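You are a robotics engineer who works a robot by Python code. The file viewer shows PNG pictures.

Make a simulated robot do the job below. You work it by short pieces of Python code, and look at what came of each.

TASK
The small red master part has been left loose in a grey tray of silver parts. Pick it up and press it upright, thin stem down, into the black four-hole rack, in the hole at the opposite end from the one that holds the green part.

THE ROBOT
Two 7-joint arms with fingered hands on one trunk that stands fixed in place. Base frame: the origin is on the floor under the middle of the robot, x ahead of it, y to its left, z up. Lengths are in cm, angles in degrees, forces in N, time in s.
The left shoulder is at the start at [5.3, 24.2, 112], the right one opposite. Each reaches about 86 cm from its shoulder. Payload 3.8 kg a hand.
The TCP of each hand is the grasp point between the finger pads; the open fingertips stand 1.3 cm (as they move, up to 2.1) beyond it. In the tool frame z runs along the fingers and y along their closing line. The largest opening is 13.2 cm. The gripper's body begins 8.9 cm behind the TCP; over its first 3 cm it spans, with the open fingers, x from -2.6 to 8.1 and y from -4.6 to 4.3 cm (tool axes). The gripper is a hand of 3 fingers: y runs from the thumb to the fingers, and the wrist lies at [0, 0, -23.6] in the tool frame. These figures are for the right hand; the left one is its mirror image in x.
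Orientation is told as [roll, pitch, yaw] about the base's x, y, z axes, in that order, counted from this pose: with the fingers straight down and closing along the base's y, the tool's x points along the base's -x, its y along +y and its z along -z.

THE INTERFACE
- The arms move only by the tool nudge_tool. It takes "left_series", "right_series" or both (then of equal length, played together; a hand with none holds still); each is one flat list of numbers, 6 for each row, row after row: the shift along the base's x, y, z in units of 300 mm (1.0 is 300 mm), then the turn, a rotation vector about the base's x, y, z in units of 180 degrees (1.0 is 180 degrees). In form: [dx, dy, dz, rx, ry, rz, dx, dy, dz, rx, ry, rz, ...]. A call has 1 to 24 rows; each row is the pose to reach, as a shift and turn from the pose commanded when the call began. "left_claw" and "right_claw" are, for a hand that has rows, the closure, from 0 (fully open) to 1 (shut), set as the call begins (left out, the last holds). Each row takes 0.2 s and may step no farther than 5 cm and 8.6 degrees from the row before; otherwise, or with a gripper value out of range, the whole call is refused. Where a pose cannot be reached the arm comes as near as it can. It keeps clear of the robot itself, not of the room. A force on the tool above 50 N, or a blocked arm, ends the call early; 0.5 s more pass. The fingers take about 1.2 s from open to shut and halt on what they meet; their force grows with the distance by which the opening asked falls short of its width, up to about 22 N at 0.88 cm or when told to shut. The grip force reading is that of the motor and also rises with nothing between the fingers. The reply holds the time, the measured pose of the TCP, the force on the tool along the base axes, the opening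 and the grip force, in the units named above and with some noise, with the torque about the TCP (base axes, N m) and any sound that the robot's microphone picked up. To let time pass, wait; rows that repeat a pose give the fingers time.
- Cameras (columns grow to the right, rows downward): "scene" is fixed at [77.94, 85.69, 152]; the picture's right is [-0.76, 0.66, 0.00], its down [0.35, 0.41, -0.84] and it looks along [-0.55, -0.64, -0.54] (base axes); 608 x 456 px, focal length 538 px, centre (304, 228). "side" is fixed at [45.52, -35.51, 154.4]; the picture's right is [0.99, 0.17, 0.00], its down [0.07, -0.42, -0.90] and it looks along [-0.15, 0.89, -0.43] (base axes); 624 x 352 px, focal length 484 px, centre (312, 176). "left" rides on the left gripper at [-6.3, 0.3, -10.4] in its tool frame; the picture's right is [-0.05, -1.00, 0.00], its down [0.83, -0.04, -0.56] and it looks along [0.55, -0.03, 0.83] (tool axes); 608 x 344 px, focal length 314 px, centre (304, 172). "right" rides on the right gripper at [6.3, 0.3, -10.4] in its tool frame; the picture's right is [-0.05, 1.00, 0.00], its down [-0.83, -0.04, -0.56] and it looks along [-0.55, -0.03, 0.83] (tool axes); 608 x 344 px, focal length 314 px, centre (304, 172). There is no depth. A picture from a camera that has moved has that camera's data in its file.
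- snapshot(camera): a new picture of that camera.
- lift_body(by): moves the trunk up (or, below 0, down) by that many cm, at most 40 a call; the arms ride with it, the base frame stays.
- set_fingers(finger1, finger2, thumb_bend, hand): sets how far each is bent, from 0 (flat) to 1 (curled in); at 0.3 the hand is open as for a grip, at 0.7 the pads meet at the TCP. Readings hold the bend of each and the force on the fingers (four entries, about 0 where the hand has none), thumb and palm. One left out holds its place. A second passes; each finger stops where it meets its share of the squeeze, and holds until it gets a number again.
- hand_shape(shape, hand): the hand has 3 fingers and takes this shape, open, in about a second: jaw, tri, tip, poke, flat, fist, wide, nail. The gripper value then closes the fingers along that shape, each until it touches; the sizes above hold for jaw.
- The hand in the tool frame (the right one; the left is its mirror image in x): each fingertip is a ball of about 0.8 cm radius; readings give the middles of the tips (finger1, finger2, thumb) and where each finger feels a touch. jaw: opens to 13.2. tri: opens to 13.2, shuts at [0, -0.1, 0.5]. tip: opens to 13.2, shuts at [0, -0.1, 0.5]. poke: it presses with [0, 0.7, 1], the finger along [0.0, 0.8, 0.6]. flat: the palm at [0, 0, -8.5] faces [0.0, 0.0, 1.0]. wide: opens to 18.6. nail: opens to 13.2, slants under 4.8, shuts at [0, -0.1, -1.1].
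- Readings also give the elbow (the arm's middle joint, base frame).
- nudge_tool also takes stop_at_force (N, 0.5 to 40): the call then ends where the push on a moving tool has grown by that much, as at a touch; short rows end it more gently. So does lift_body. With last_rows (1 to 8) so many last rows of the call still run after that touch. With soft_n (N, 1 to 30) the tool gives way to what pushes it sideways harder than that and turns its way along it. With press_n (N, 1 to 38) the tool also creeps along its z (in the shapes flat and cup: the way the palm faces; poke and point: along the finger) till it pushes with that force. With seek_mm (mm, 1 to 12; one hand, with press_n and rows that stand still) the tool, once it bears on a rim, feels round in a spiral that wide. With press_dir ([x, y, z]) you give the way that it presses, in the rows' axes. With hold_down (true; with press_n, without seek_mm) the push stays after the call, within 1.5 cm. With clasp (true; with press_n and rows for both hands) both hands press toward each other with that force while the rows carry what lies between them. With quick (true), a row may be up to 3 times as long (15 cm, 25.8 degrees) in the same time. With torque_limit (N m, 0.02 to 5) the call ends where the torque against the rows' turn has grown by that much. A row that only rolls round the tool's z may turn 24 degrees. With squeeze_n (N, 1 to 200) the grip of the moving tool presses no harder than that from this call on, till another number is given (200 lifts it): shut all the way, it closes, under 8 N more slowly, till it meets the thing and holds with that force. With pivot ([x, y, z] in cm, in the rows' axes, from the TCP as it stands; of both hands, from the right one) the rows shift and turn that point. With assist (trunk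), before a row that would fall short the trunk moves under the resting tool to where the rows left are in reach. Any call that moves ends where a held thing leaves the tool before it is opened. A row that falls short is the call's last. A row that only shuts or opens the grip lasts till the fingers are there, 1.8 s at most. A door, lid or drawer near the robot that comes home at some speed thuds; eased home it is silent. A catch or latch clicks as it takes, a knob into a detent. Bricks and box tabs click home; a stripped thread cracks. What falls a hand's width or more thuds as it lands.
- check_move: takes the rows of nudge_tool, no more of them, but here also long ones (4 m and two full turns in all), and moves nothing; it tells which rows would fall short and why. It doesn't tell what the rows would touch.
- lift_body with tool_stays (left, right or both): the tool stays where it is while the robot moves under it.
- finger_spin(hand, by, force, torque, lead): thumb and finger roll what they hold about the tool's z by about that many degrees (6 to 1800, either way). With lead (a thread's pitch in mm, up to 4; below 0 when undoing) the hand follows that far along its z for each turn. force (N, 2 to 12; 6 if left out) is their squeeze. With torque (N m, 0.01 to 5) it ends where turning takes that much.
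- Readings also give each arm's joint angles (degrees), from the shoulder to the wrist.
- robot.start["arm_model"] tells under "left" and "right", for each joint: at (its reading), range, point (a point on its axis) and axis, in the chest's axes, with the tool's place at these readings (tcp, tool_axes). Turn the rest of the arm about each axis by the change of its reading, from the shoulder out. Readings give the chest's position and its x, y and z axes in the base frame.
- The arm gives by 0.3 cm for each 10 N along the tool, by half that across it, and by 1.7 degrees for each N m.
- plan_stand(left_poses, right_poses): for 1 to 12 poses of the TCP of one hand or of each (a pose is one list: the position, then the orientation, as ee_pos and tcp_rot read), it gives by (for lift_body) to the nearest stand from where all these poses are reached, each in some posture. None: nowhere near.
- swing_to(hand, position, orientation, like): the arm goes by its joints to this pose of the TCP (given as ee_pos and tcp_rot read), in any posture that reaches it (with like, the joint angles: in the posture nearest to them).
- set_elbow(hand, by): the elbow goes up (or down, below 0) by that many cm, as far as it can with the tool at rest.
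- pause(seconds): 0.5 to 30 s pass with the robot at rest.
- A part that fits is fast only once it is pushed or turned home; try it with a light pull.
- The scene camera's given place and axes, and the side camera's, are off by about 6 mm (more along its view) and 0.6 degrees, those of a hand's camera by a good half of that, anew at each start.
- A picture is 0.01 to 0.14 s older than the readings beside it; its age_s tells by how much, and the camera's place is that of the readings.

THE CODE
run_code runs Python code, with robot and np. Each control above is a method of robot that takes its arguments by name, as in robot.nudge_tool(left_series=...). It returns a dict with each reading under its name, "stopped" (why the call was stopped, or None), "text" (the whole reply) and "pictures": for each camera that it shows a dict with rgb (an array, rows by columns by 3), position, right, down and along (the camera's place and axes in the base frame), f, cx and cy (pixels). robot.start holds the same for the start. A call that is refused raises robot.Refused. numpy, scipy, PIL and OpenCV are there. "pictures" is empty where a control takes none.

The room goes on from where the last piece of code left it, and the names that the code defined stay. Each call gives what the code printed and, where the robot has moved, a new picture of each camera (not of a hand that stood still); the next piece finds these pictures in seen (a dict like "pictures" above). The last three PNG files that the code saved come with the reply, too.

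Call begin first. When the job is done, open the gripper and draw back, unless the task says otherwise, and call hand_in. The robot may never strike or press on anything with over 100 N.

Request:
begin()

```text
The code runs in /workdir/runs/start0.
clock: 0.0
left_ee_pos: [29.84, 32.16, 123.91]
left_tcp_rot: [0.0, 0.0, 0.0]
left_contact_force: [0.4, 0.3, -0.4]
left_moment: [0.0, 0.01, 0.01]
left_width: 13.2
left_gripper_force: 0.0
left_shape: jaw
left_bend: [0.3, 0.3, 0.3]
left_finger forces: [0.0, 0.0, 0.0, 0.0, 0.0, 0.0]
left_fingertips: [[-1.13, 7.37, 0.5], [1.22, 7.45, 0.53], [0.02, -7.5, 0.37]]
left_joint angles: [32.7, 133.1, 25.9, 101.6, -37.1, 110.5, -52.8]
left_elbow: [7.49, 47.14, 135.0]
right_ee_pos: [30.29, 2.54, 127.86]
right_tcp_rot: [-0.1, 0.0, 0.0]
right_contact_force: [0.1, 0.4, -0.4]
right_moment: [0.01, 0.01, -0.01]
right_width: 13.22
right_gripper_force: 0.0
right_shape: jaw
right_bend: [0.3, 0.3, 0.3]
right_finger forces: [0.0, 0.0, 0.0, 0.0, 0.1, 0.1]
right_fingertips: [[1.21, 7.39, 0.51], [-1.15, 7.45, 0.48], [0.0, -7.47, 0.44]]
right_joint angles: [148.6, 37.9, -59.1, 82.7, 131.4, -115.2, 4.8]
right_elbow: [30.13, -23.67, 136.91]
trunk travel left (down, up): [-42.5, 5.7]
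chest position: [2.32, 0.05, 112.85]
chest axes: [[0.9395, 0.0, -0.3425], [0.0, 1.0, 0.0], [0.3425, 0.0, 0.9395]]
at 0 s; pictures: scene, right, left, side
```

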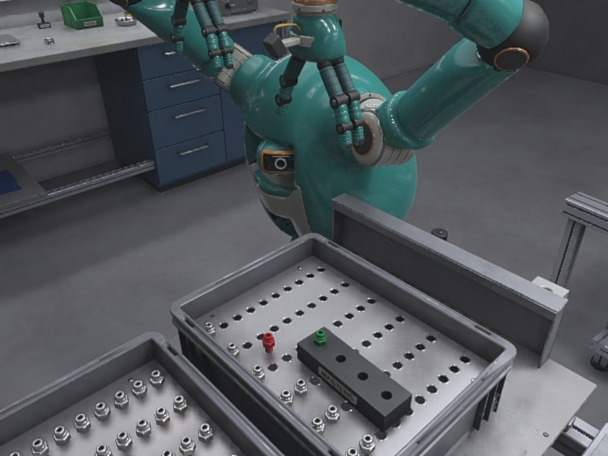

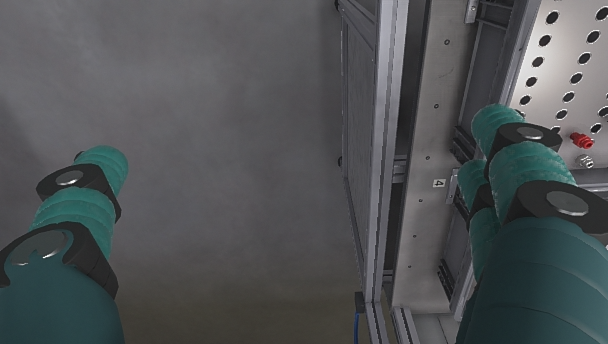

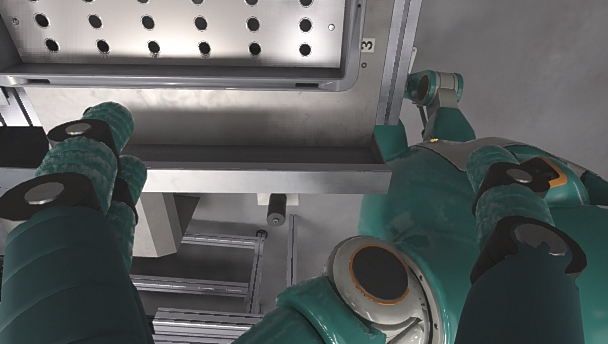

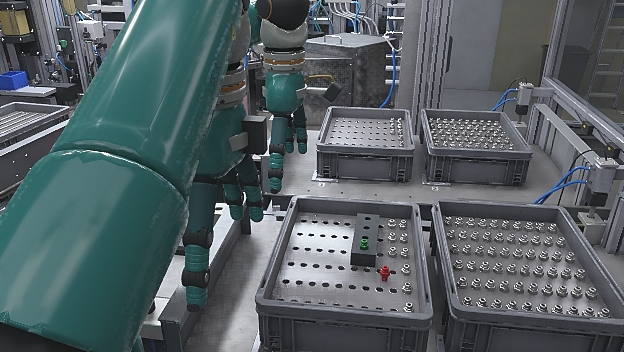

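```python
from PIL import Image
import numpy as np
P=robot.start['pictures']
for k,v in P.items():
    print(k,{a:(np.round(b,3).tolist() if a!='rgb' else b.shape) for a,b in v.items()})
def crop(p,box,s,name):
    im=Image.fromarray(p['rgb']).crop(box)
    im=im.resize((im.width*s,im.height*s),Image.BICUBIC); im.save(name)
crop(P['scene'],(220,290,440,456),5,'a.png')
crop(P['side'],(310,195,430,315),7,'b.png')
crop(P['right'],(508,80,608,200),7,'c.png')
print(robot.start['arm_model'])
```

```text
scene {'position': [77.94, 85.69, 152.0], 'right': [-0.756, 0.655, 0.0], 'down': [0.352, 0.406, -0.843], 'along': [-0.552, -0.637, -0.538], 'f': 537.6, 'cx': 304.0, 'cy': 228.0, 'age_s': 0.09, 'rgb': (456, 608, 3)}
right {'position': [24.04, 2.73, 138.25], 'right': [0.052, 0.999, -0.0], 'down': [0.83, -0.043, 0.556], 'along': [0.555, -0.029, -0.832], 'f': 313.7, 'cx': 304.0, 'cy': 172.0, 'age_s': 0.088, 'rgb': (344, 608, 3)}
left {'position': [36.27, 32.33, 134.21], 'right': [0.051, -0.999, -0.0], 'down': [-0.83, -0.043, 0.555], 'along': [-0.555, -0.028, -0.832], 'f': 313.7, 'cx': 304.0, 'cy': 172.0, 'age_s': 0.083, 'rgb': (344, 608, 3)}
side {'position': [45.52, -35.51, 154.4], 'right': [0.985, 0.172, 0.0], 'down': [0.074, -0.422, -0.903], 'along': [-0.155, 0.89, -0.429], 'f': 483.6, 'cx': 312.0, 'cy': 176.0, 'age_s': 0.104, 'rgb': (352, 624, 3)}
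{'left': {'at': [32.74, 133.1, 25.88, 101.57, -37.13, 110.53, -52.81], 'range': [[-66.0, 170.0], [-23.0, 147.0], [-147.0, 147.0], [2.0, 144.0], [-164.0, 164.0], [-115.0, 115.0], [-172.0, 172.0]], 'point': [[2.0, 17.39, 0.0], [3.1, 24.19, 0.31], [0.82, 31.46, 6.28], [-2.91, 47.14, 22.34], [2.26, 43.68, 30.14], [14.02, 32.24, 41.99], [15.9, 32.23, 36.82]], 'axis': [[0.0, -0.9553, -0.2955], [0.8411, -0.1598, 0.5167], [0.2364, -0.7507, -0.617], [0.8048, 0.507, -0.3086], [-0.5808, 0.5655, -0.5855], [0.5677, 0.7969, 0.2065], [-0.3427, 0.0007, 0.9394]], 'slides': [False, False, False, False, False, False, False], 'tcp': [22.12, 32.22, 19.78], 'tool_axes': [[-0.9394, -0.0005, -0.3427], [-0.0002, 1.0, -0.0008], [0.3427, -0.0007, -0.9394]]}, 'right': {'at': [148.59, 37.86, -59.1, 82.67, 131.38, -115.16, 4.76], 'range': [[-66.0, 170.0], [-23.0, 147.0], [-147.0, 147.0], [2.0, 144.0], [-164.0, 164.0], [-115.0, 115.0], [-172.0, 172.0]], 'point': [[2.0, -17.39, 0.0], [3.06, -23.17, 3.61], [7.78, -24.15, 12.0], [17.95, -23.71, 32.36], [17.43, -15.76, 38.36], [13.06, 2.49, 45.92], [14.94, 2.49, 40.76]], 'axis': [[0.0, -0.9553, 0.2955], [0.8535, -0.154, -0.4978], [0.4876, -0.1012, 0.8672], [-0.8268, -0.3727, 0.4214], [-0.2161, 0.902, 0.3738], [0.9363, 0.0828, 0.3414], [0.3426, 0.0, -0.9395]], 'slides': [False, False, False, False, False, False, False], 'tcp': [21.16, 2.49, 23.72], 'tool_axes': [[-0.9395, 0.0001, -0.3426], [0.0001, 1.0, 0.0], [0.3426, 0.0, -0.9395]]}}
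at 0 s; pictures: a.png, b.png, c.png
```

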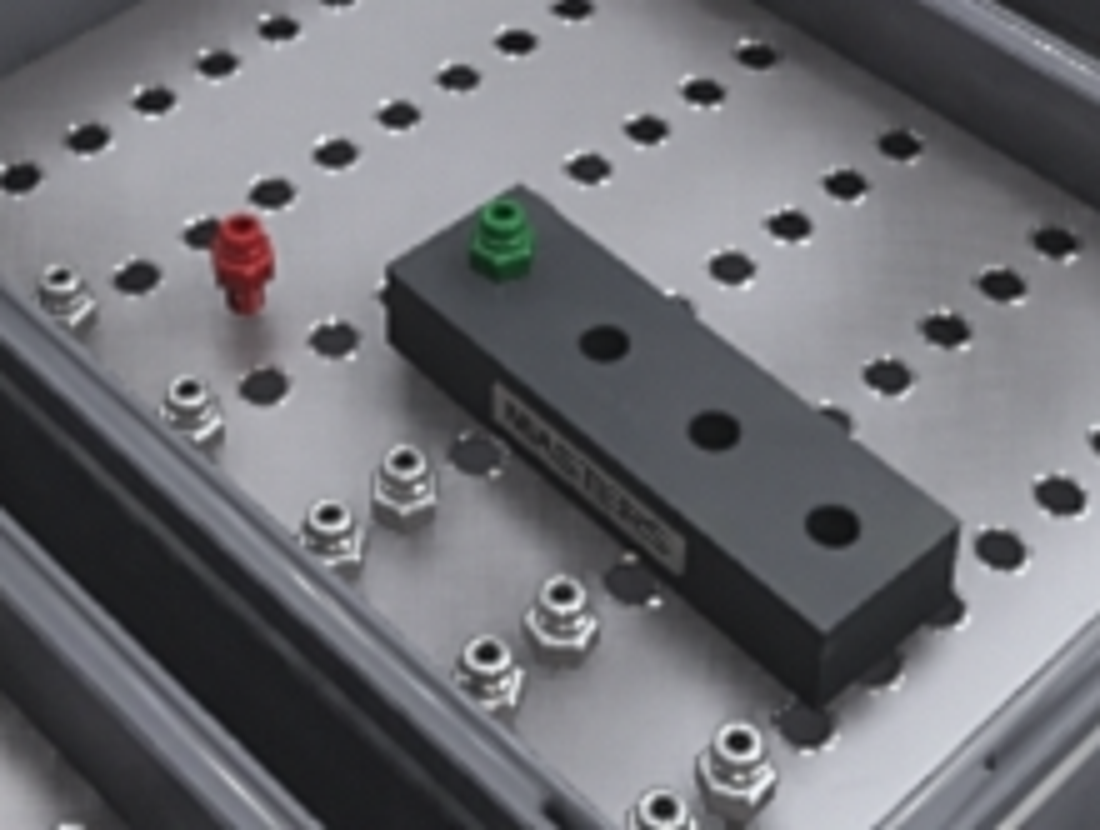

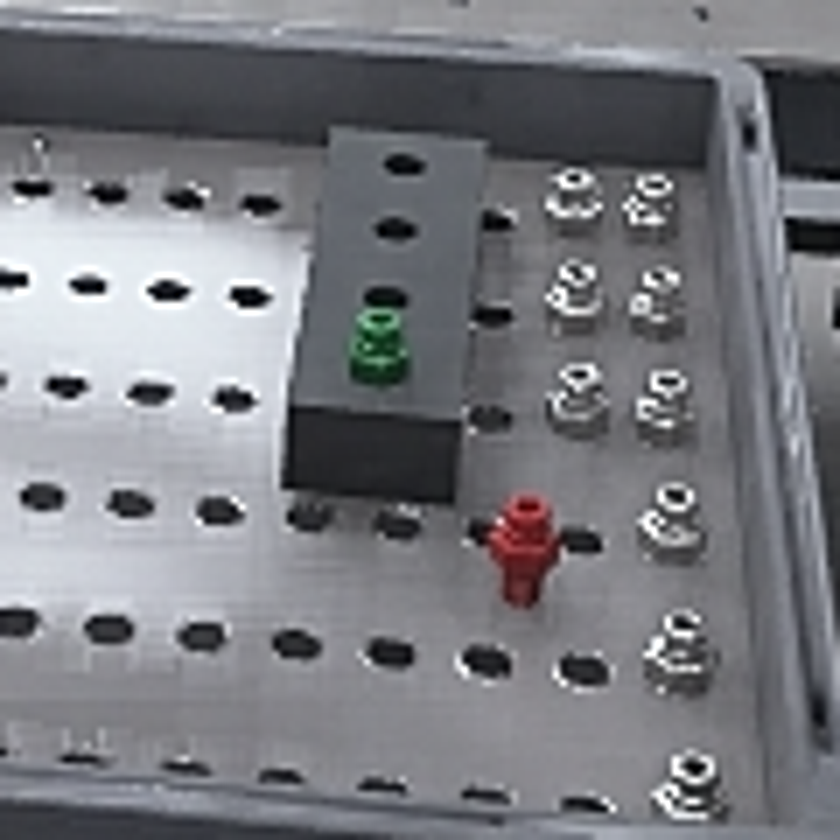

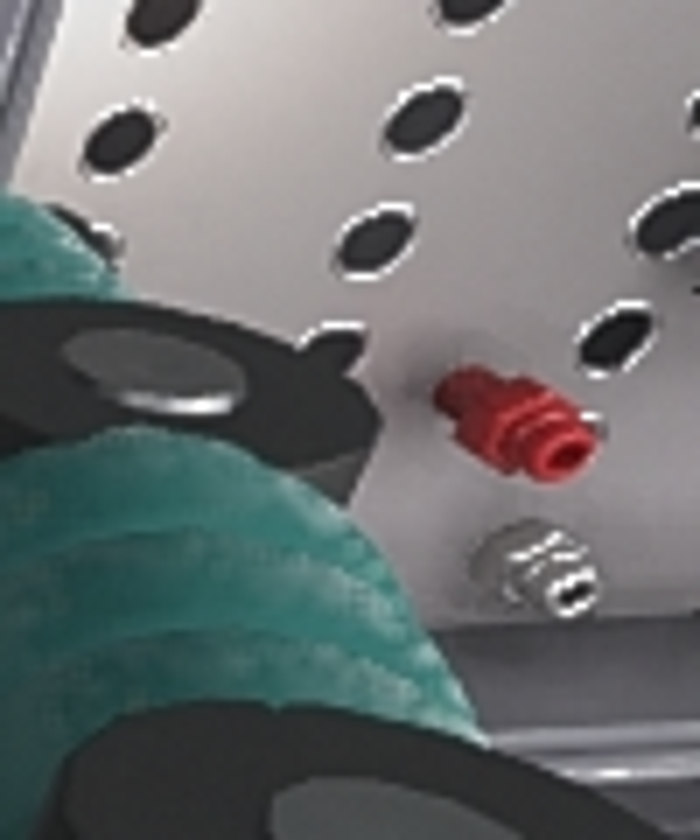

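```python
def ray(p,u,v):
    d=np.array(p['along'])+np.array(p['right'])*(u-p['cx'])/p['f']+np.array(p['down'])*(v-p['cy'])/p['f']
    return np.array(p['position'],float),d/np.linalg.norm(d)
def tri(*obs):
    A=np.zeros((3,3));b=np.zeros(3);R=[]
    for p,u,v in obs:
        o,d=ray(p,u,v);M=np.eye(3)-np.outer(d,d);A+=M;b+=M@o;R.append((o,M))
    X=np.linalg.solve(A,b)
    return np.round(X,2),[round(float(np.linalg.norm(M@(X-o))),2) for o,M in R]
def proj(p,X):
    d=np.array(X)-np.array(p['position']);z=d@np.array(p['along'])
    return np.array([p['cx']+p['f']*(d@np.array(p['right']))/z,p['cy']+p['f']*(d@np.array(p['down']))/z])
def onz(p,u,v,z):
    o,d=ray(p,u,v);return o+d*(z-o[2])/d[2]
sc=lambda x,y:(P['scene'],220+x/5,290+y/5)
sd=lambda x,y:(P['side'],310+x/7,195+y/7)
rr=lambda x,y:(P['right'],508+x/7,80+y/7)
print('red top',tri(sc(241,223),sd(529,505),rr(566,455)))
print('red top',tri(sc(241,223),sd(529,505)))
print('red bot',tri(sc(246,305),sd(521,598),rr(458,392)))
print('green top',tri(sc(503,209),sd(380,320)))
print('h2',tri(sc(604,343),sd(386,298)))
print('h3',tri(sc(714,431),sd(396,229)))
print('h4',tri(sc(833,526),sd(405,165)))
print('corners',tri(sc(388,270),sd(461,422)),tri(sc(521,185),sd(290,405)),tri(sc(958,524),sd(331,128)),tri(sc(824,635),sd(487,142)))
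print('bottom corner',tri(sc(390,340),sd(455,502)))
print('tray corners',tri((P['scene'],172,306),(P['side'],431,320)),tri((P['scene'],312,234),(P['side'],257,301)),tri((P['scene'],514,349),(P['side'],293,197)))
```

```text
red top (array([46.46, 41.06, 99.92]), [0.53, 0.32, 0.63])
red top (array([46.11, 41.12, 99.65]), [0.24, 0.24])
red bot (array([46.51, 41.1 , 96.87]), [0.57, 0.41, 0.74])
green top (array([ 41.58,  46.83, 101.42]), [0.25, 0.25])
h2 (array([41.58, 50.86, 99.59]), [0.2, 0.2])
h3 (array([41.58, 54.84, 99.6 ]), [0.21, 0.21])
h4 (array([41.58, 58.82, 99.59]), [0.22, 0.22])
corners (array([44.08, 45.01, 99.45]), [0.24, 0.24]) (array([39.22, 44.99, 99.52]), [0.29, 0.29]) (array([39.12, 60.76, 99.56]), [0.14, 0.14]) (array([44.09, 60.79, 99.55]), [0.21, 0.21])
bottom corner (array([44.05, 44.99, 96.74]), [0.26, 0.26])
tray corners (array([ 53.59,  27.49, 100.07]), [0.48, 0.48]) (array([ 25.14,  26.82, 100.25]), [0.1, 0.1]) (array([ 23.3 ,  65.02, 100.1 ]), [0.12, 0.12])
at 0 s; pictures: none, as the robot has not moved
```

```python
from scipy.spatial.transform import Rotation as Rot
R0=np.diag([-1.,1,-1])
def Rof(rpy): return Rot.from_euler('xyz',rpy,degrees=True).as_matrix()@R0
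cmd={'p':np.array(robot.start['left_ee_pos'],float),'r':Rot.from_euler('xyz',[0,0,0],degrees=True)}
def rows_to(p,rpy=None,step=3.0,astep=6.0,hold=0):
    p=np.array(p,float)
    r=cmd['r'] if rpy is None else Rot.from_euler('xyz',rpy,degrees=True)
    d=p-cmd['p']; rv=(r*cmd['r'].inv()).as_rotvec(degrees=True)
    n=int(max(1,np.ceil(np.linalg.norm(d)/step),np.ceil(np.linalg.norm(rv)/astep)))
    rows=[]
    for i in list(range(1,n+1))+[n]*hold:
        rows+=list(d*i/n/30)+list(rv*i/n/180)
    return [float(x) for x in rows],p,r
def show(r,keys=('ee_pos','tcp_rot','contact_force','moment','width','gripper_force','bend','finger forces','fingertips')):
    print('t',r.get('clock'),'stopped:',r['stopped'])
    print({k:r.get('left_'+k) for k in keys})
def go(p,rpy=None,step=3.0,astep=6.0,hold=0,quiet=False,**kw):
    rows,p,r=rows_to(p,rpy,step,astep,hold)
    res=robot.nudge_tool(left_series=rows,**kw)
    cmd['p']=p;cmd['r']=r
    if res['stopped']:
        cmd['p']=np.array(res['left_ee_pos'],float)
    if not quiet: show(res)
    return res
print(robot.plan_stand(left_poses=[[46.3,41.1,99.5,0,0,0],[41.6,58.8,101,0,0,0],[46.3,41.1,112,0,0,0]])['text'])
print(robot.check_move(left_series=rows_to([46.3,41.1,112])[0])['text'])
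r=go([46.3,41.1,113])
print(r['text'])
```

```text
by: 0.0
every row is in reach
left fingertips at the last pose, as now bent (base frame): [[47.5, 48.6, 111.4], [45.1, 48.6, 111.4], [46.3, 33.7, 111.5]]
t 2.2 stopped: None
{'ee_pos': [46.25, 41.38, 112.8], 'tcp_rot': [0.0, 0.0, 0.0], 'contact_force': [-1.1, -1.2, 0.1], 'moment': [0.01, 0.0, -0.01], 'width': 13.2, 'gripper_force': 0.1, 'bend': [0.3, 0.3, 0.3], 'finger forces': [0.1, 0.1, 0.0, 0.0, 0.1, 0.0], 'fingertips': [[-1.13, 7.37, 0.5], [1.22, 7.45, 0.53], [0.02, -7.5, 0.37]]}
clock: 2.2
left_ee_pos: [46.25, 41.38, 112.8]
left_tcp_rot: [0.0, 0.0, 0.0]
left_contact_force: [-1.1, -1.2, 0.1]
left_moment: [0.01, 0.0, -0.01]
left_width: 13.2
left_gripper_force: 0.1
left_shape: jaw
left_bend: [0.3, 0.3, 0.3]
left_finger forces: [0.1, 0.1, 0.0, 0.0, 0.1, 0.0]
left_fingertips: [[-1.13, 7.37, 0.5], [1.22, 7.45, 0.53], [0.02, -7.5, 0.37]]
left_joint angles: [-6.0, 138.4, 27.7, 79.1, -46.3, 91.2, -79.2]
left_elbow: [16.55, 44.61, 133.88]
right_ee_pos: [30.25, 2.51, 127.89]
right_tcp_rot: [-0.1, 0.0, 0.0]
right_contact_force: [0.1, 0.2, 0.1]
right_moment: [0.01, -0.01, 0.02]
right_width: 13.22
right_gripper_force: 0.1
right_shape: jaw
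right_bend: [0.3, 0.3, 0.3]
right_finger forces: [0.0, 0.1, 0.0, 0.0, 0.1, 0.0]
right_fingertips: [[1.21, 7.39, 0.51], [-1.15, 7.45, 0.48], [0.0, -7.47, 0.44]]
right_joint angles: [148.6, 37.8, -59.1, 82.7, 131.4, -115.2, 4.8]
right_elbow: [30.13, -23.67, 136.91]
left joints allow a turn about the tool's z of: [100.0, -250.0]
trunk travel left (down, up): [-42.5, 5.7]
chest position: [2.29, 0.02, 112.84]
chest axes: [[0.9396, 0.0001, -0.3423], [0.0, 1.0, 0.0002], [0.3423, -0.0002, 0.9396]]
at 2 s; pictures: scene, left, side
```

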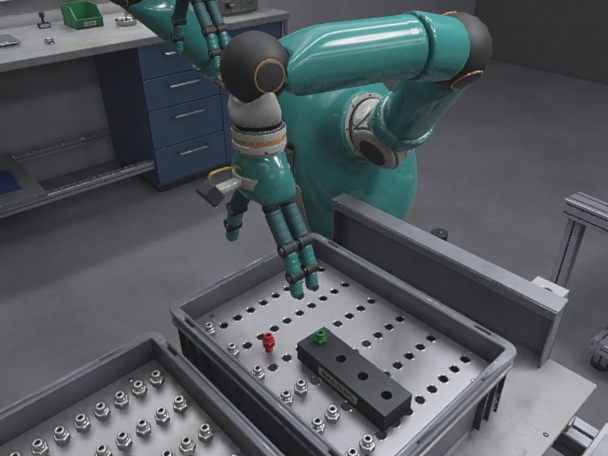

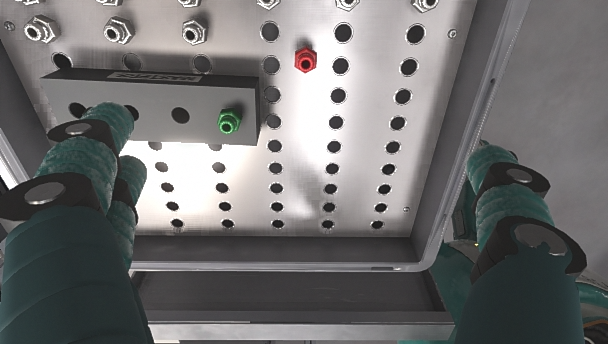

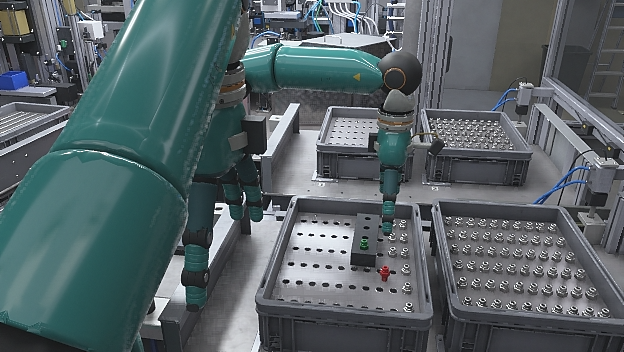

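```python
views=[seen['left']]
def still(n=1): return [0.0]*6*n
for sh in ['tip','tri','jaw']:
    r=robot.hand_shape(shape=sh,hand='left')
    print(sh,r['left_width'],r['left_fingertips'],r['left_bend'],r['left_ee_pos'])
    for c in [0.7,0.88]:
        r=robot.nudge_tool(left_series=still(2),left_claw=c)
        print(' ',c,r['left_width'],r['left_fingertips'],r['left_bend'],r['left_ee_pos'],r['clock'])
    a=robot.snapshot(camera='left')['pictures']['left']['rgb']
    b=robot.snapshot(camera='scene')['pictures']['scene']['rgb'][150:322,200:372]
    b=np.array(Image.fromarray(b).resize((344,344),Image.BICUBIC))
    Image.fromarray(np.hstack([a,b])).save(sh+'.png')
```

```text
tip 13.2 [[-1.13, 7.37, 0.5], [1.22, 7.45, 0.53], [0.02, -7.5, 0.37]] [0.3, 0.3, 0.3] [46.26, 41.41, 112.78]
  0.7 3.97 [[-1.24, 2.74, 0.46], [1.13, 2.74, 0.47], [-0.02, -2.76, 0.41]] [0.58, 0.58, 0.58] [46.26, 41.41, 112.78] 5.7
  0.88 1.59 [[-1.19, 1.62, 0.57], [1.23, 1.63, 0.54], [-0.03, -1.55, 0.43]] [0.65, 0.65, 0.65] [46.26, 41.41, 112.78] 7.2
tri 13.14 [[-1.18, 7.06, 0.6], [1.17, 7.09, 0.57], [-0.03, -7.33, 0.42]] [0.31, 0.31, 0.32] [46.26, 41.41, 112.78]
  0.7 3.8 [[-1.14, 2.74, 0.54], [1.2, 2.73, 0.54], [0.0, -2.83, 0.37]] [0.59, 0.59, 0.58] [46.26, 41.41, 112.78] 10.4
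  0.88 1.5 [[-1.23, 1.41, 0.43], [1.15, 1.53, 0.59], [0.02, -1.65, 0.43]] [0.66, 0.66, 0.65] [46.26, 41.41, 112.78] 11.9
jaw 12.3 [[-1.11, 7.21, 0.64], [1.15, 7.15, 0.6], [0.02, -7.21, 0.5]] [0.31, 0.31, 0.33] [46.26, 41.41, 112.78]
  0.7 3.87 [[-1.16, 2.82, 0.51], [1.22, 2.85, 0.58], [0.02, -2.84, 0.41]] [0.58, 0.58, 0.58] [46.26, 41.41, 112.78] 15.2
  0.88 1.52 [[-1.14, 1.55, 0.42], [1.17, 1.49, 0.47], [-0.01, -1.68, 0.45]] [0.66, 0.66, 0.65] [46.26, 41.41, 112.78] 16.6
at 17 s; pictures: scene, left, side, tip.png, tri.png, jaw.png
```

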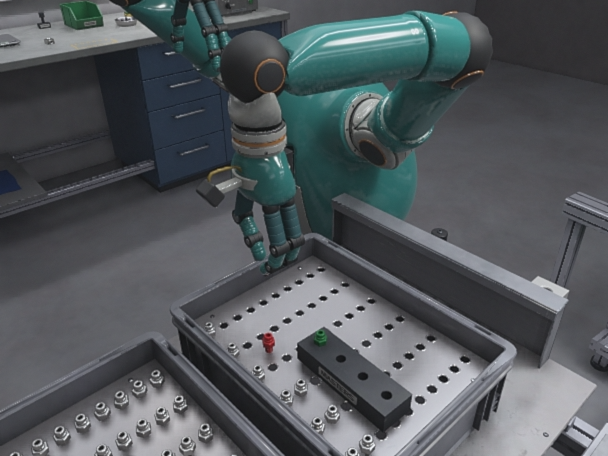

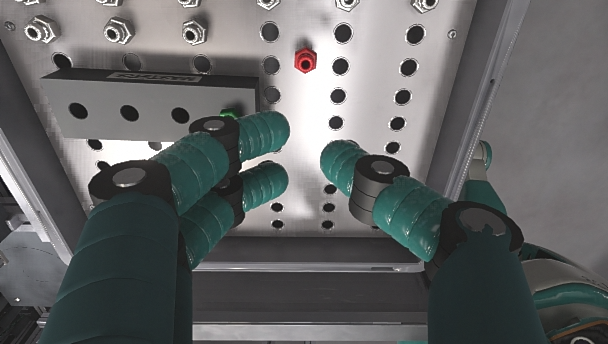

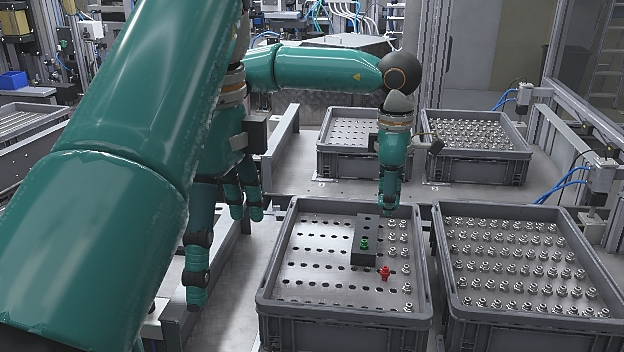

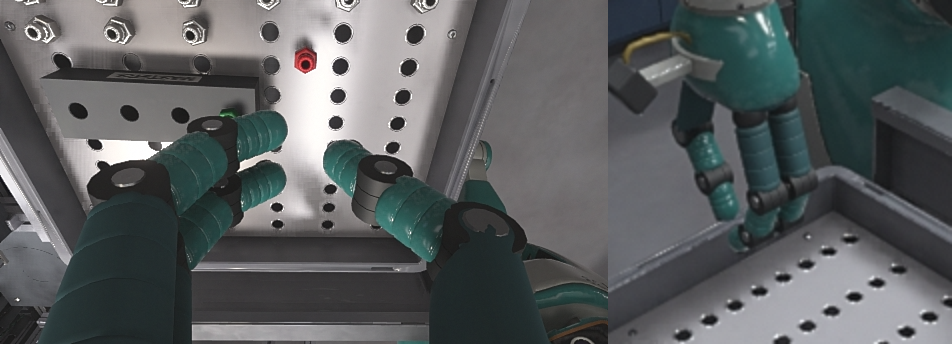

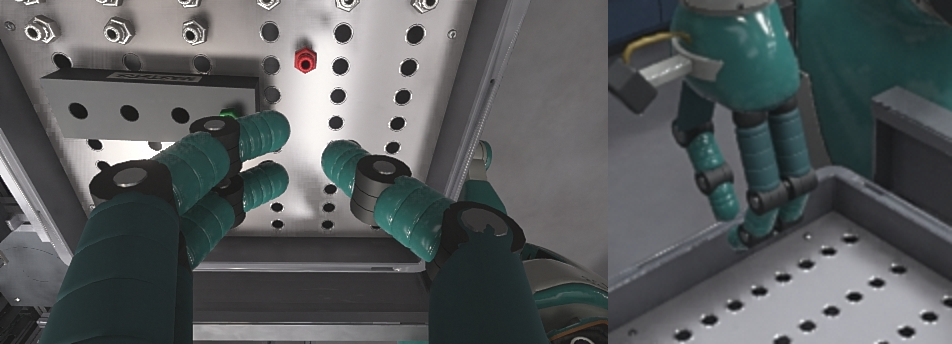

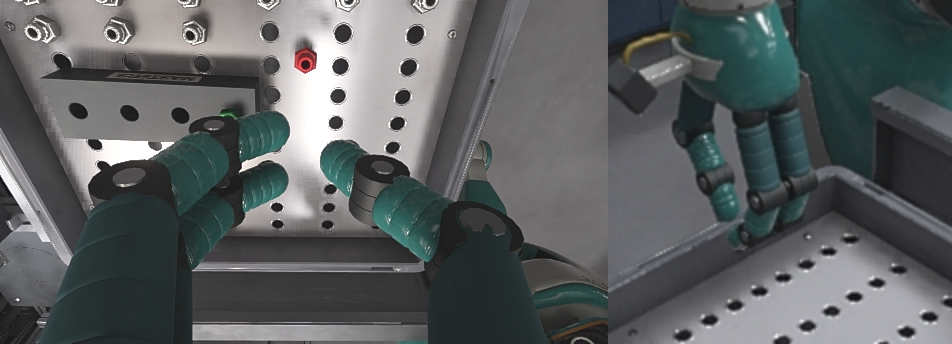

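```python
r=robot.nudge_tool(left_series=still(2),left_claw=0.6)
cmd['p']=np.array(r['left_ee_pos'],float)
V=[]
def snap(tag=None):
    robot.pause(seconds=0.5)
    s=robot.snapshot(camera='left')
    p=s['pictures']['left']
    V.append({'pic':p,'pos':np.array(s.get('left_ee_pos',[np.nan]*3)),'rot':np.array(s.get('left_tcp_rot',[np.nan]*3))})
    return s
for p,rpy in [([46.3,41.1,105],[0,0,0]),([45,43,106],[0,0,-45]),([45,43,106],[0,0,45]),([44,44,107],[0,0,90])]:
    t=robot.check_move(left_series=rows_to(p,rpy)[0])['text']
    print(t.split('\n')[0])
    if 'every row is in reach' not in t: print(t); continue
    r=go(p,rpy,quiet=True); s=snap()
    print(r['stopped'],V[-1]['pos'],V[-1]['rot'],r['left_elbow'])
def sheet(idx,name):
    ims=[V[i]['pic']['rgb'] for i in idx]
    if len(ims)%2: ims.append(np.zeros_like(ims[0]))
    Image.fromarray(np.vstack([np.hstack(ims[i:i+2]) for i in range(0,len(ims),2)])).save(name)
sheet(range(len(V)),'a.png')
print(s['text'])
```

```text
every row is in reach
None [nan nan nan] [nan nan nan] [16.99, 45.87, 132.12]
every row is in reach
None [nan nan nan] [nan nan nan] [15.65, 48.5, 130.49]
every row is in reach
None [nan nan nan] [nan nan nan] [15.41, 46.94, 132.47]
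every row is in reach
None [nan nan nan] [nan nan nan] [14.32, 46.39, 133.59]
taken
at 28 s; pictures: scene, left, side, a.png
```

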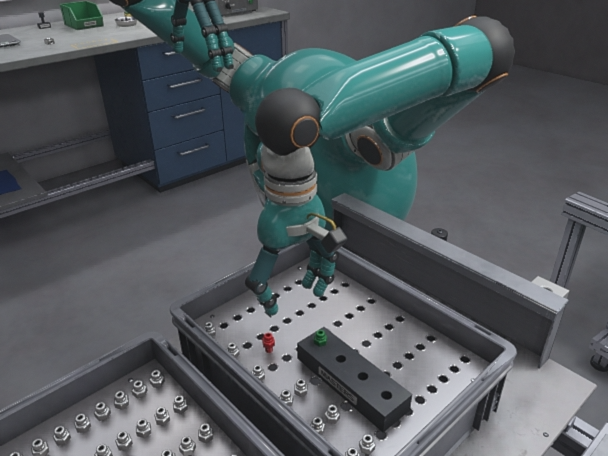

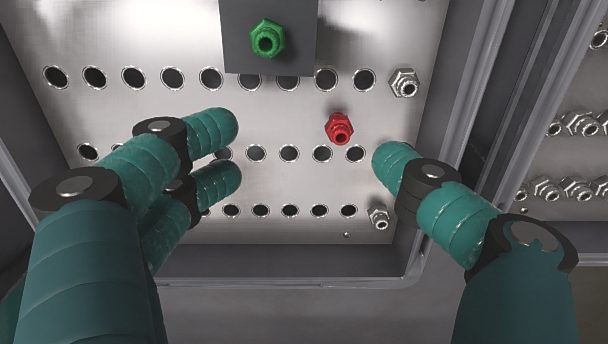

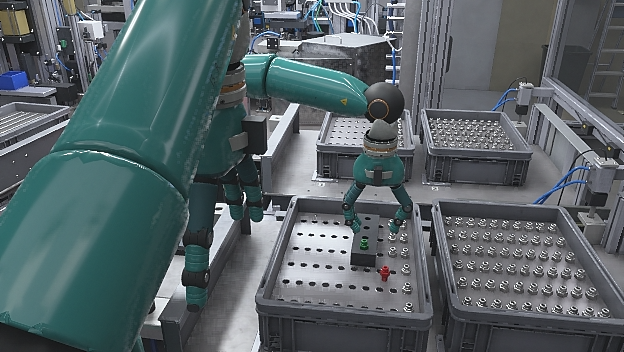

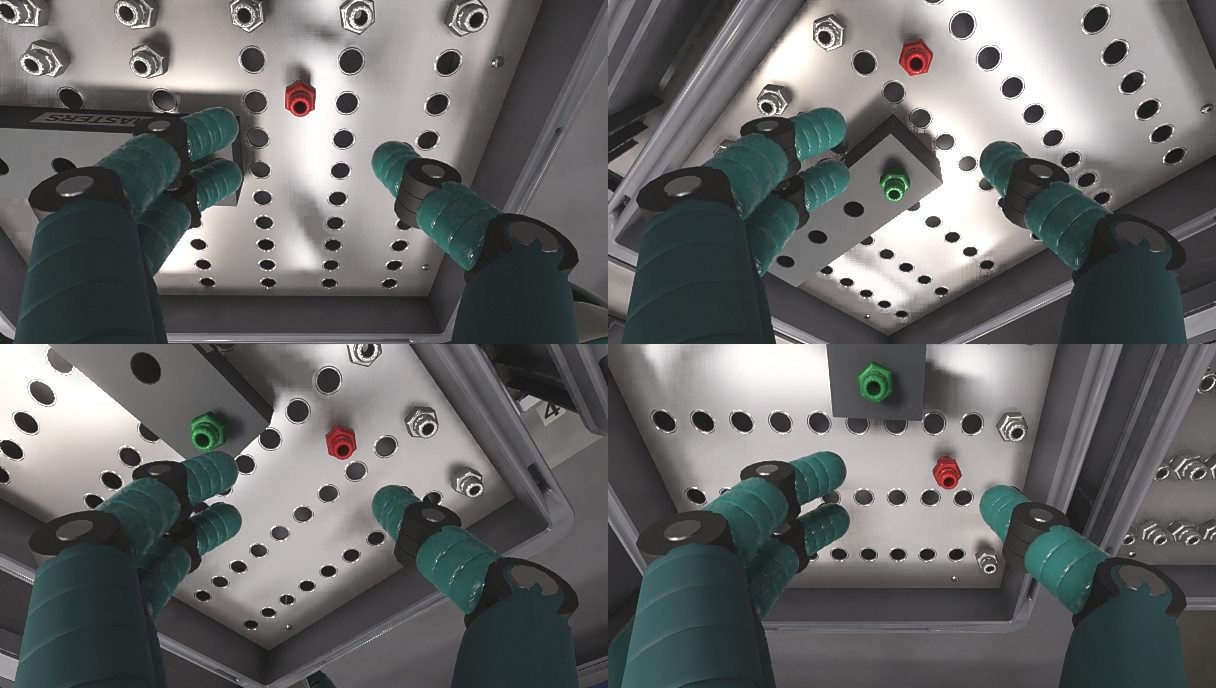

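```python
def snap():
    r=robot.pause(seconds=0.5)
    s=robot.snapshot(camera='left')
    p=s['pictures']['left']
    V.append({'pic':p,'pos':np.array(r['left_ee_pos']),'rot':np.array(r['left_tcp_rot'])})
    return s
for p,rpy in [([41.6,56,106],[0,0,90]),([41.6,58,105],[0,0,45]),([41.6,58.8,105],[0,0,0]),([41.6,57,106],[0,0,-45]),([41.6,51,109],[0,0,0])]:
    t=robot.check_move(left_series=rows_to(p,rpy)[0])['text']
    print(t.split('\n')[0])
    if 'every row is in reach' not in t: print(t); continue
    r=go(p,rpy,quiet=True); s=snap()
    print(r['stopped'],V[-1]['pos'],V[-1]['rot'],r['left_elbow'])
sheet(range(4,len(V)),'a.png')
for v in V[4:]:
    p=v['pic'];R=Rof(v['rot'])
    print(R.T@(np.array(p['position'])-v['pos']),R.T@np.array(p['along']),R.T@np.array(p['right']))
```

```text
every row is in reach
None [ 41.65  55.81 105.91] [-0.2 -0.2 90.1] [11.78, 50.63, 129.2]
every row is in reach
None [ 41.67  57.69 105.18] [-0.2 -0.1 44.8] [12.21, 51.86, 127.34]
every row is in reach
None [ 41.82  58.68 105.05] [-0.2  0.   0.3] [12.73, 51.65, 126.98]
every row is in reach
None [ 41.65  56.67 106.28] [ -0.1  -0.1 -44.8] [11.86, 52.03, 126.51]
every row is in reach
None [ 41.75  50.68 109.2 ] [-0.1 -0.2 -0.2] [12.02, 51.29, 128.3]
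[ -6.1479143    0.40223193 -10.63007334] [ 0.5541639  -0.02933431  0.83187814] [-5.43668214e-02 -9.98499421e-01  8.75178467e-04]
[ -6.33147362   0.30393647 -10.40008964] [ 0.55635037 -0.02894919  0.83043636] [-0.05362427 -0.99860956  0.00107939]
[ -6.24127581   0.1907057  -10.4907296 ] [ 0.5549856  -0.03109294  0.8313136 ] [-0.05347266 -0.99850539 -0.00161458]
[ -6.45346172   0.25673871 -10.18921572] [ 0.55669451 -0.02482649  0.83027424] [-0.04883808 -0.99874935  0.00282839]
[ -6.43496817   0.32429519 -10.3381825 ] [ 0.55450814 -0.02767405  0.83171904] [-5.00925058e-02 -9.98832390e-01  2.18137020e-04]
at 40 s; pictures: scene, left, side, a.png
```

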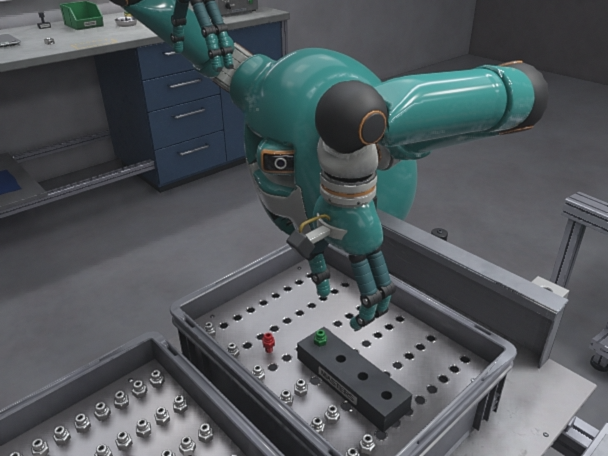

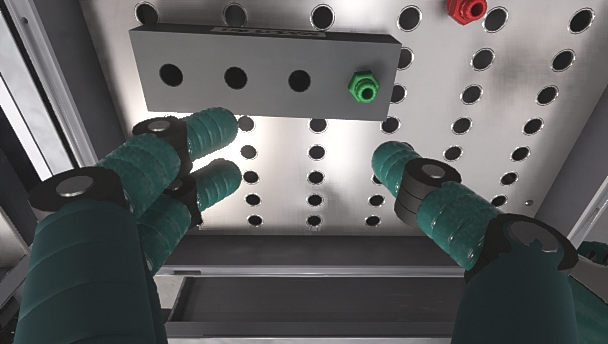

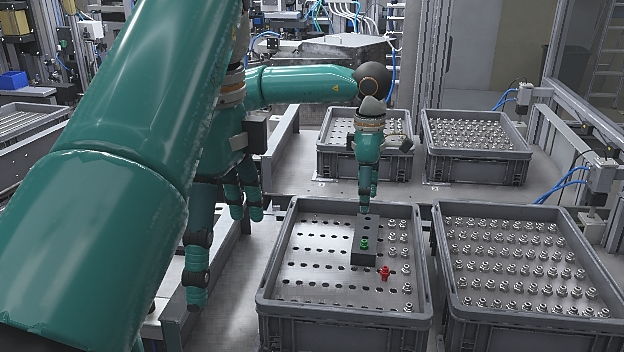

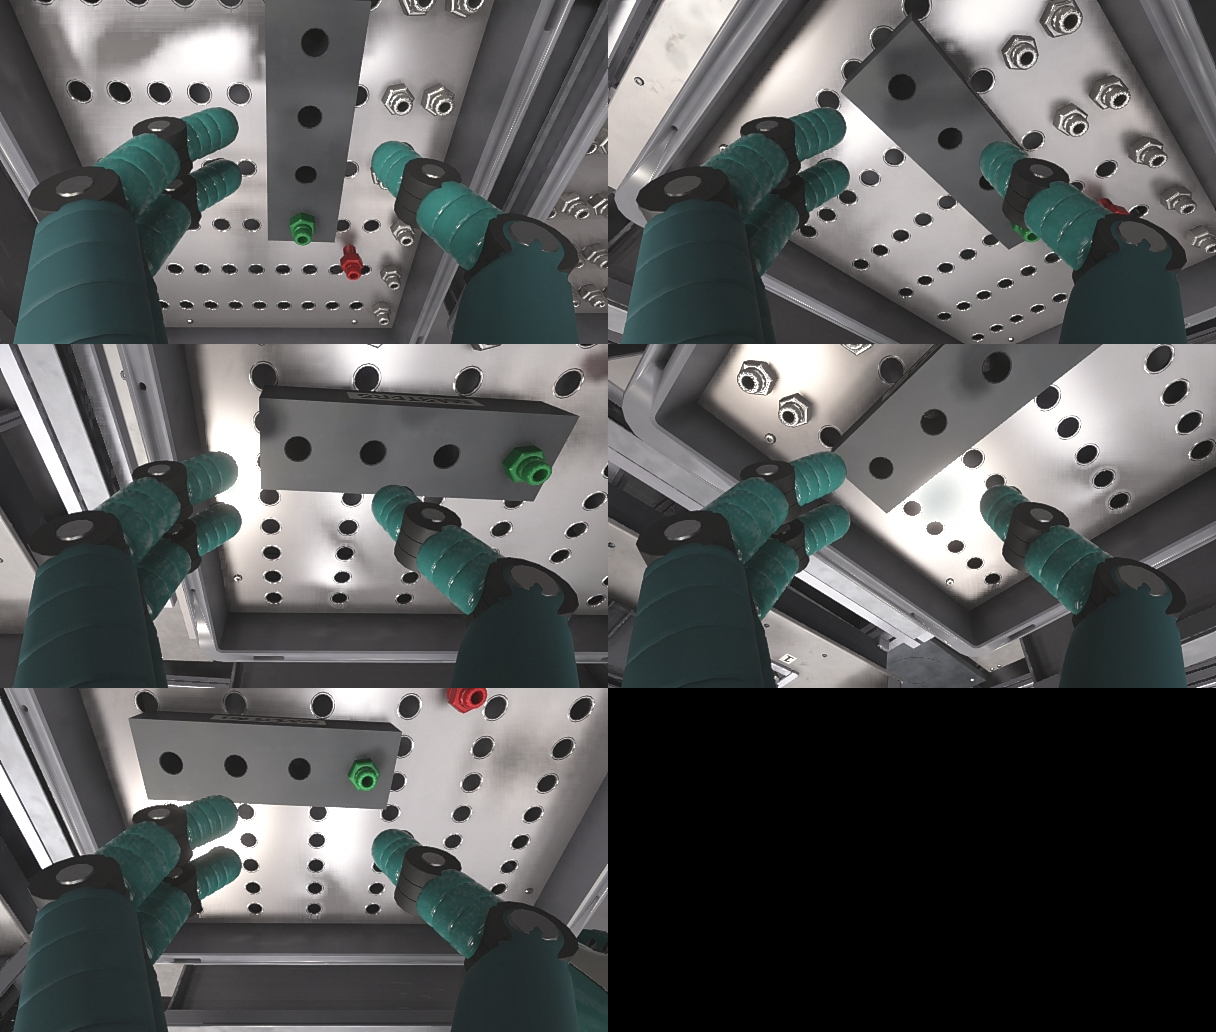

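```python
import cv2
from scipy.optimize import least_squares
from scipy import ndimage as ndi
cm=[([46.3,41.1,105],0),([45,43,106],-45),([45,43,106],45),([44,44,107],90),([41.6,56,106],90),([41.6,58,105],45),([41.6,58.8,105],0),([41.6,57,106],-45),([41.6,51,109],0)]
for v,(c,y) in zip(V,cm):
    p=v['pic'];R=Rof([0,0,y])
    Rc=np.array([p['right'],p['down'],p['along']]).T
    print(np.round(R.T@(np.array(p['position'])-c),2),np.round(R.T@np.array(p['along']),4),np.round(v['pos']-c,2))
approx={'red':[(300,107),(307,63),(342,105),(340,138),(353,274),None,None,None,None],
'green':[None,(288,193),(209,92),(265,44),(303,238),None,(537,127),None,(367,94)],
'h2':[None,(245,209),(145,23),None,(305,174),None,(446,112),(388,23),(299,81)],
'h3':[None,(209,237),None,None,(309,116),(341,138),(372,108),(325,78),(235,78)],
'h4':[None,(178,262),None,None,(314,42),(294,87),(297,105),(273,124),(171,75)]}
tiles=[];obs={}
for k,L in approx.items():
    row=[]
    for i,a in enumerate(L):
        if a is None: row.append(np.zeros((132,132,3),np.uint8));continue
        im=V[i]['pic']['rgb'];S=6;h=22
        pad=np.pad(im,((h,h),(h,h),(0,0)),mode='edge')[a[1]:a[1]+2*h,a[0]:a[0]+2*h]
        big=cv2.resize(pad,None,fx=S,fy=S,interpolation=cv2.INTER_CUBIC)
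        g=big.astype(float)
        g=g[...,0] if k=='red' else g[...,1] if k=='green' else g.mean(2)
        g=ndi.gaussian_filter(g,2)
        c=h*S
        lo=np.percentile(g[c-12:c+12,c-12:c+12],30)
        yy,xx=np.mgrid[:2*c,:2*c];rad=np.hypot(xx-c,yy-c)
        hi=np.median(g[(rad>17*S)&(rad<20*S)]) if k[0]=='h' else np.percentile(g[rad<10*S],70)
        lab,n=ndi.label(g<(lo+hi)/2)
        m=ndi.binary_fill_holes(lab==lab[c,c])
        cy,cx=ndi.center_of_mass(m)
        u=a[0]-h+(cx+.5)/S;v_=a[1]-h+(cy+.5)/S
        obs[k,i]=(u,v_,m.sum()/S/S)
        cs,_=cv2.findContours(m.astype(np.uint8),cv2.RETR_EXTERNAL,cv2.CHAIN_APPROX_NONE)
        cv2.drawContours(big,cs,-1,(255,255,0),2)
        row.append(cv2.resize(big,(132,132),interpolation=cv2.INTER_AREA))
    tiles.append(np.hstack(row))
Image.fromarray(np.vstack(tiles)).save('a.png')
```

```text
[ -6.36   0.02 -10.53] [ 0.5554 -0.0299  0.831 ] [nan nan nan]
[ -6.5    0.06 -10.63] [ 0.5514 -0.0286  0.8338] [nan nan nan]
[ -6.14   0.04 -10.53] [ 0.5535 -0.0293  0.8323] [nan nan nan]
[ -6.09   0.33 -10.57] [ 0.5535 -0.0299  0.8323] [nan nan nan]
[ -5.92   0.4  -10.56] [ 0.5512 -0.0332  0.8337] [ 0.05 -0.19 -0.09]
[ -6.14   0.05 -10.59] [ 0.555  -0.0299  0.8313] [ 0.07 -0.31  0.18]
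[ -6.46   0.14 -10.54] [ 0.5548 -0.0369  0.8312] [ 0.22 -0.12  0.05]
[ -6.7    0.1  -10.48] [ 0.5551 -0.0282  0.8312] [ 0.05 -0.33  0.28]
[ -6.55   0.   -10.56] [ 0.5517 -0.0272  0.8336] [ 0.15 -0.32  0.2 ]
at 40 s; pictures: a.png
```

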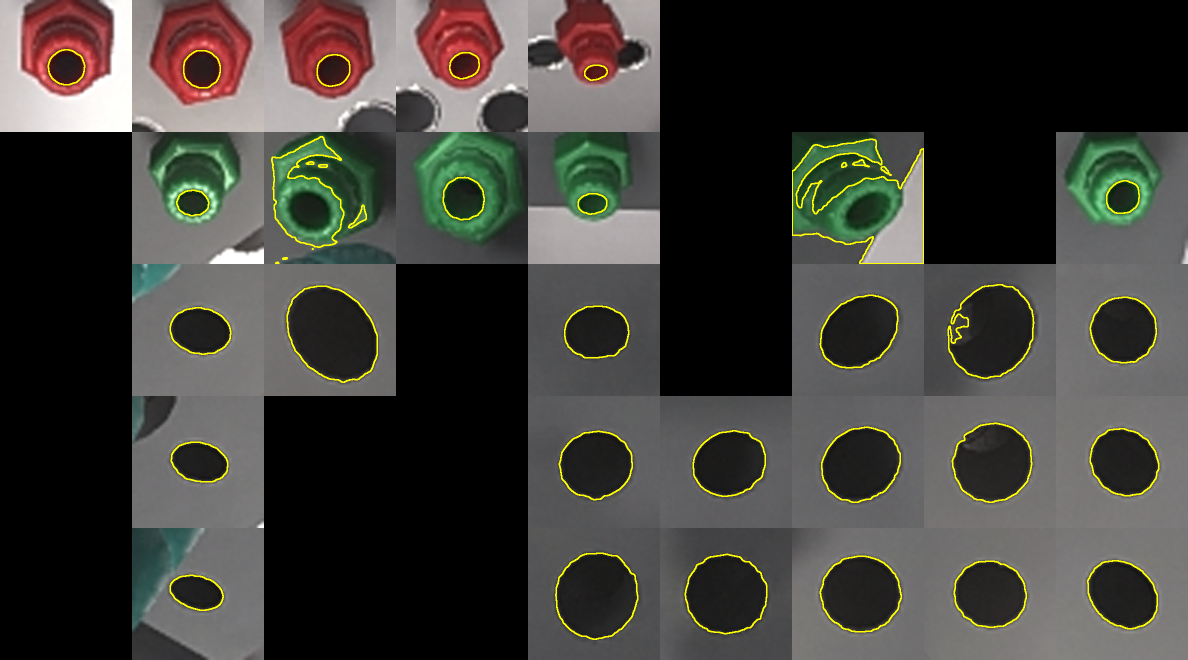

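```python
for k in [('green',2),('green',6),('h2',7)]: obs.pop(k,None)
names=['red','green','h2','h3','h4']
X0=np.array([[46.3,41.1,99.7],[41.6,46.8,101.4],[41.6,50.8,99.6],[41.6,54.8,99.6],[41.6,58.8,99.6]])
def corr(p,d):
    Rc=np.array([p['right'],p['down'],p['along']]).T
    U,_,Vt=np.linalg.svd(Rc);Rc=U@Vt
    Rn=Rc@Rot.from_rotvec(d[3:6],degrees=True).as_matrix()
    q=dict(p);q['position']=np.array(p['position'])+Rc@d[:3];q['right'],q['down'],q['along']=Rn.T
    return q
def res(x,prior=True):
    d=x[:6];X=x[6:].reshape(-1,3);out=[]
    for (k,i),(u,v,a) in obs.items():
        out+=list(proj(corr(V[i]['pic'],d),X[names.index(k)])-[u,v])
    if prior: out+=list(d[:3]/0.3*0.5)+list(d[3:]/0.35*0.5)
    return np.array(out)
x0=np.r_[np.zeros(6),X0.ravel()]
s=least_squares(res,x0);D=s.x[:6];X=s.x[6:].reshape(-1,3)
print(np.round(D,3));print(np.round(X,3));rr_=res(s.x,False).reshape(-1,2);print(np.sqrt((rr_**2).mean()))
cov=np.linalg.inv(s.jac.T@s.jac)*0.5**2;print(np.round(np.sqrt(np.diag(cov)),3))
for k,e in zip(obs,rr_):
    q=corr(V[k[1]]['pic'],D);Xk=X[names.index(k[0])];d=Xk-q['position'];z=d@q['along'];n=np.linalg.norm(d)
    area=obs[k][2]*z**3/(q['f']**2*abs(d[2]))
    print(k,np.round(e,2),'dia',round(2*np.sqrt(area/np.pi),3))
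print(V[0]['pic']['position'],V[0]['pic']['right'])
```

```text
[-0.393 -0.221 -0.04  -0.271  1.054  0.433]
[[ 46.482  41.1    99.968]
 [ 41.997  46.911 101.667]
 [ 41.996  50.822  99.768]
 [ 41.98   54.871  99.795]
 [ 41.969  58.863  99.739]]
1.0434946071165345
[0.061 0.169 0.248 0.124 0.181 0.089 0.016 0.017 0.301 0.016 0.017 0.301
 0.017 0.016 0.299 0.015 0.014 0.3   0.016 0.014 0.3  ]
('red', 0) [-0.96 -0.23] dia 0.644
('red', 1) [-0.46 -1.03] dia 0.64
('red', 2) [-1.11  0.7 ] dia 0.629
('red', 3) [-0.05  1.32] dia 0.63
('red', 4) [-0.04 -0.47] dia 0.632
('green', 1) [-0.79 -0.34] dia 0.643
('green', 3) [0.21 0.2 ] dia 0.651
('green', 4) [ 0.86 -1.08] dia 0.648
('green', 8) [0.78 1.94] dia 0.667
('h2', 1) [-0.36 -1.58] dia 1.396
('h2', 2) [-2.1   0.01] dia 1.399
('h2', 4) [ 0.42 -0.83] dia 1.385
('h2', 6) [ 0.6  -1.26] dia 1.386
('h2', 8) [1.93 1.6 ] dia 1.405
('h3', 1) [-1.14 -0.39] dia 1.376
('h3', 4) [ 0.93 -1.32] dia 1.383
('h3', 5) [-0.42  1.01] dia 1.382
('h3', 6) [ 0.29 -0.78] dia 1.394
('h3', 7) [-0.41 -0.09] dia 1.4
('h3', 8) [1.34 2.12] dia 1.413
('h4', 1) [-1.21 -0.5 ] dia 1.347
('h4', 4) [ 1.15 -1.32] dia 1.368
('h4', 5) [-0.54  1.23] dia 1.392
('h4', 6) [ 0.38 -0.92] dia 1.405
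('h4', 7) [-0.64 -0.04] dia 1.401
('h4', 8) [1.56 2.16] dia 1.41
[ 52.66  41.12 115.53] [ 5.300e-02 -9.986e-01  6.000e-04]
at 40 s; pictures: none, as the robot has not moved
```

```python
def cr(im,u,v,h=30,S=8):
    pad=np.pad(im,((h,h),(h,h),(0,0)),mode='edge')[int(v):int(v)+2*h,int(u):int(u)+2*h]
    return cv2.resize(pad,None,fx=S,fy=S,interpolation=cv2.INTER_CUBIC)
r=go([46.4,48,104.5],[0,0,90],quiet=True); snap()
r=go([46.4,52,104],[0,0,90],quiet=True); snap()
ims=[]
for i in [0,3,9,10]:
    u,v=proj(corr(V[i]['pic'],D),[46.48,41.1,98.5]); ims.append(cr(V[i]['pic']['rgb'],u,v,30,9)); print(i,int(u),int(v))
Image.fromarray(np.vstack([np.hstack(ims[:2]),np.hstack(ims[2:])])).save('a.png')
```

```text
0 299 97
3 338 128
9 300 196
10 296 242
at 45 s; pictures: scene, left, side, a.png
```

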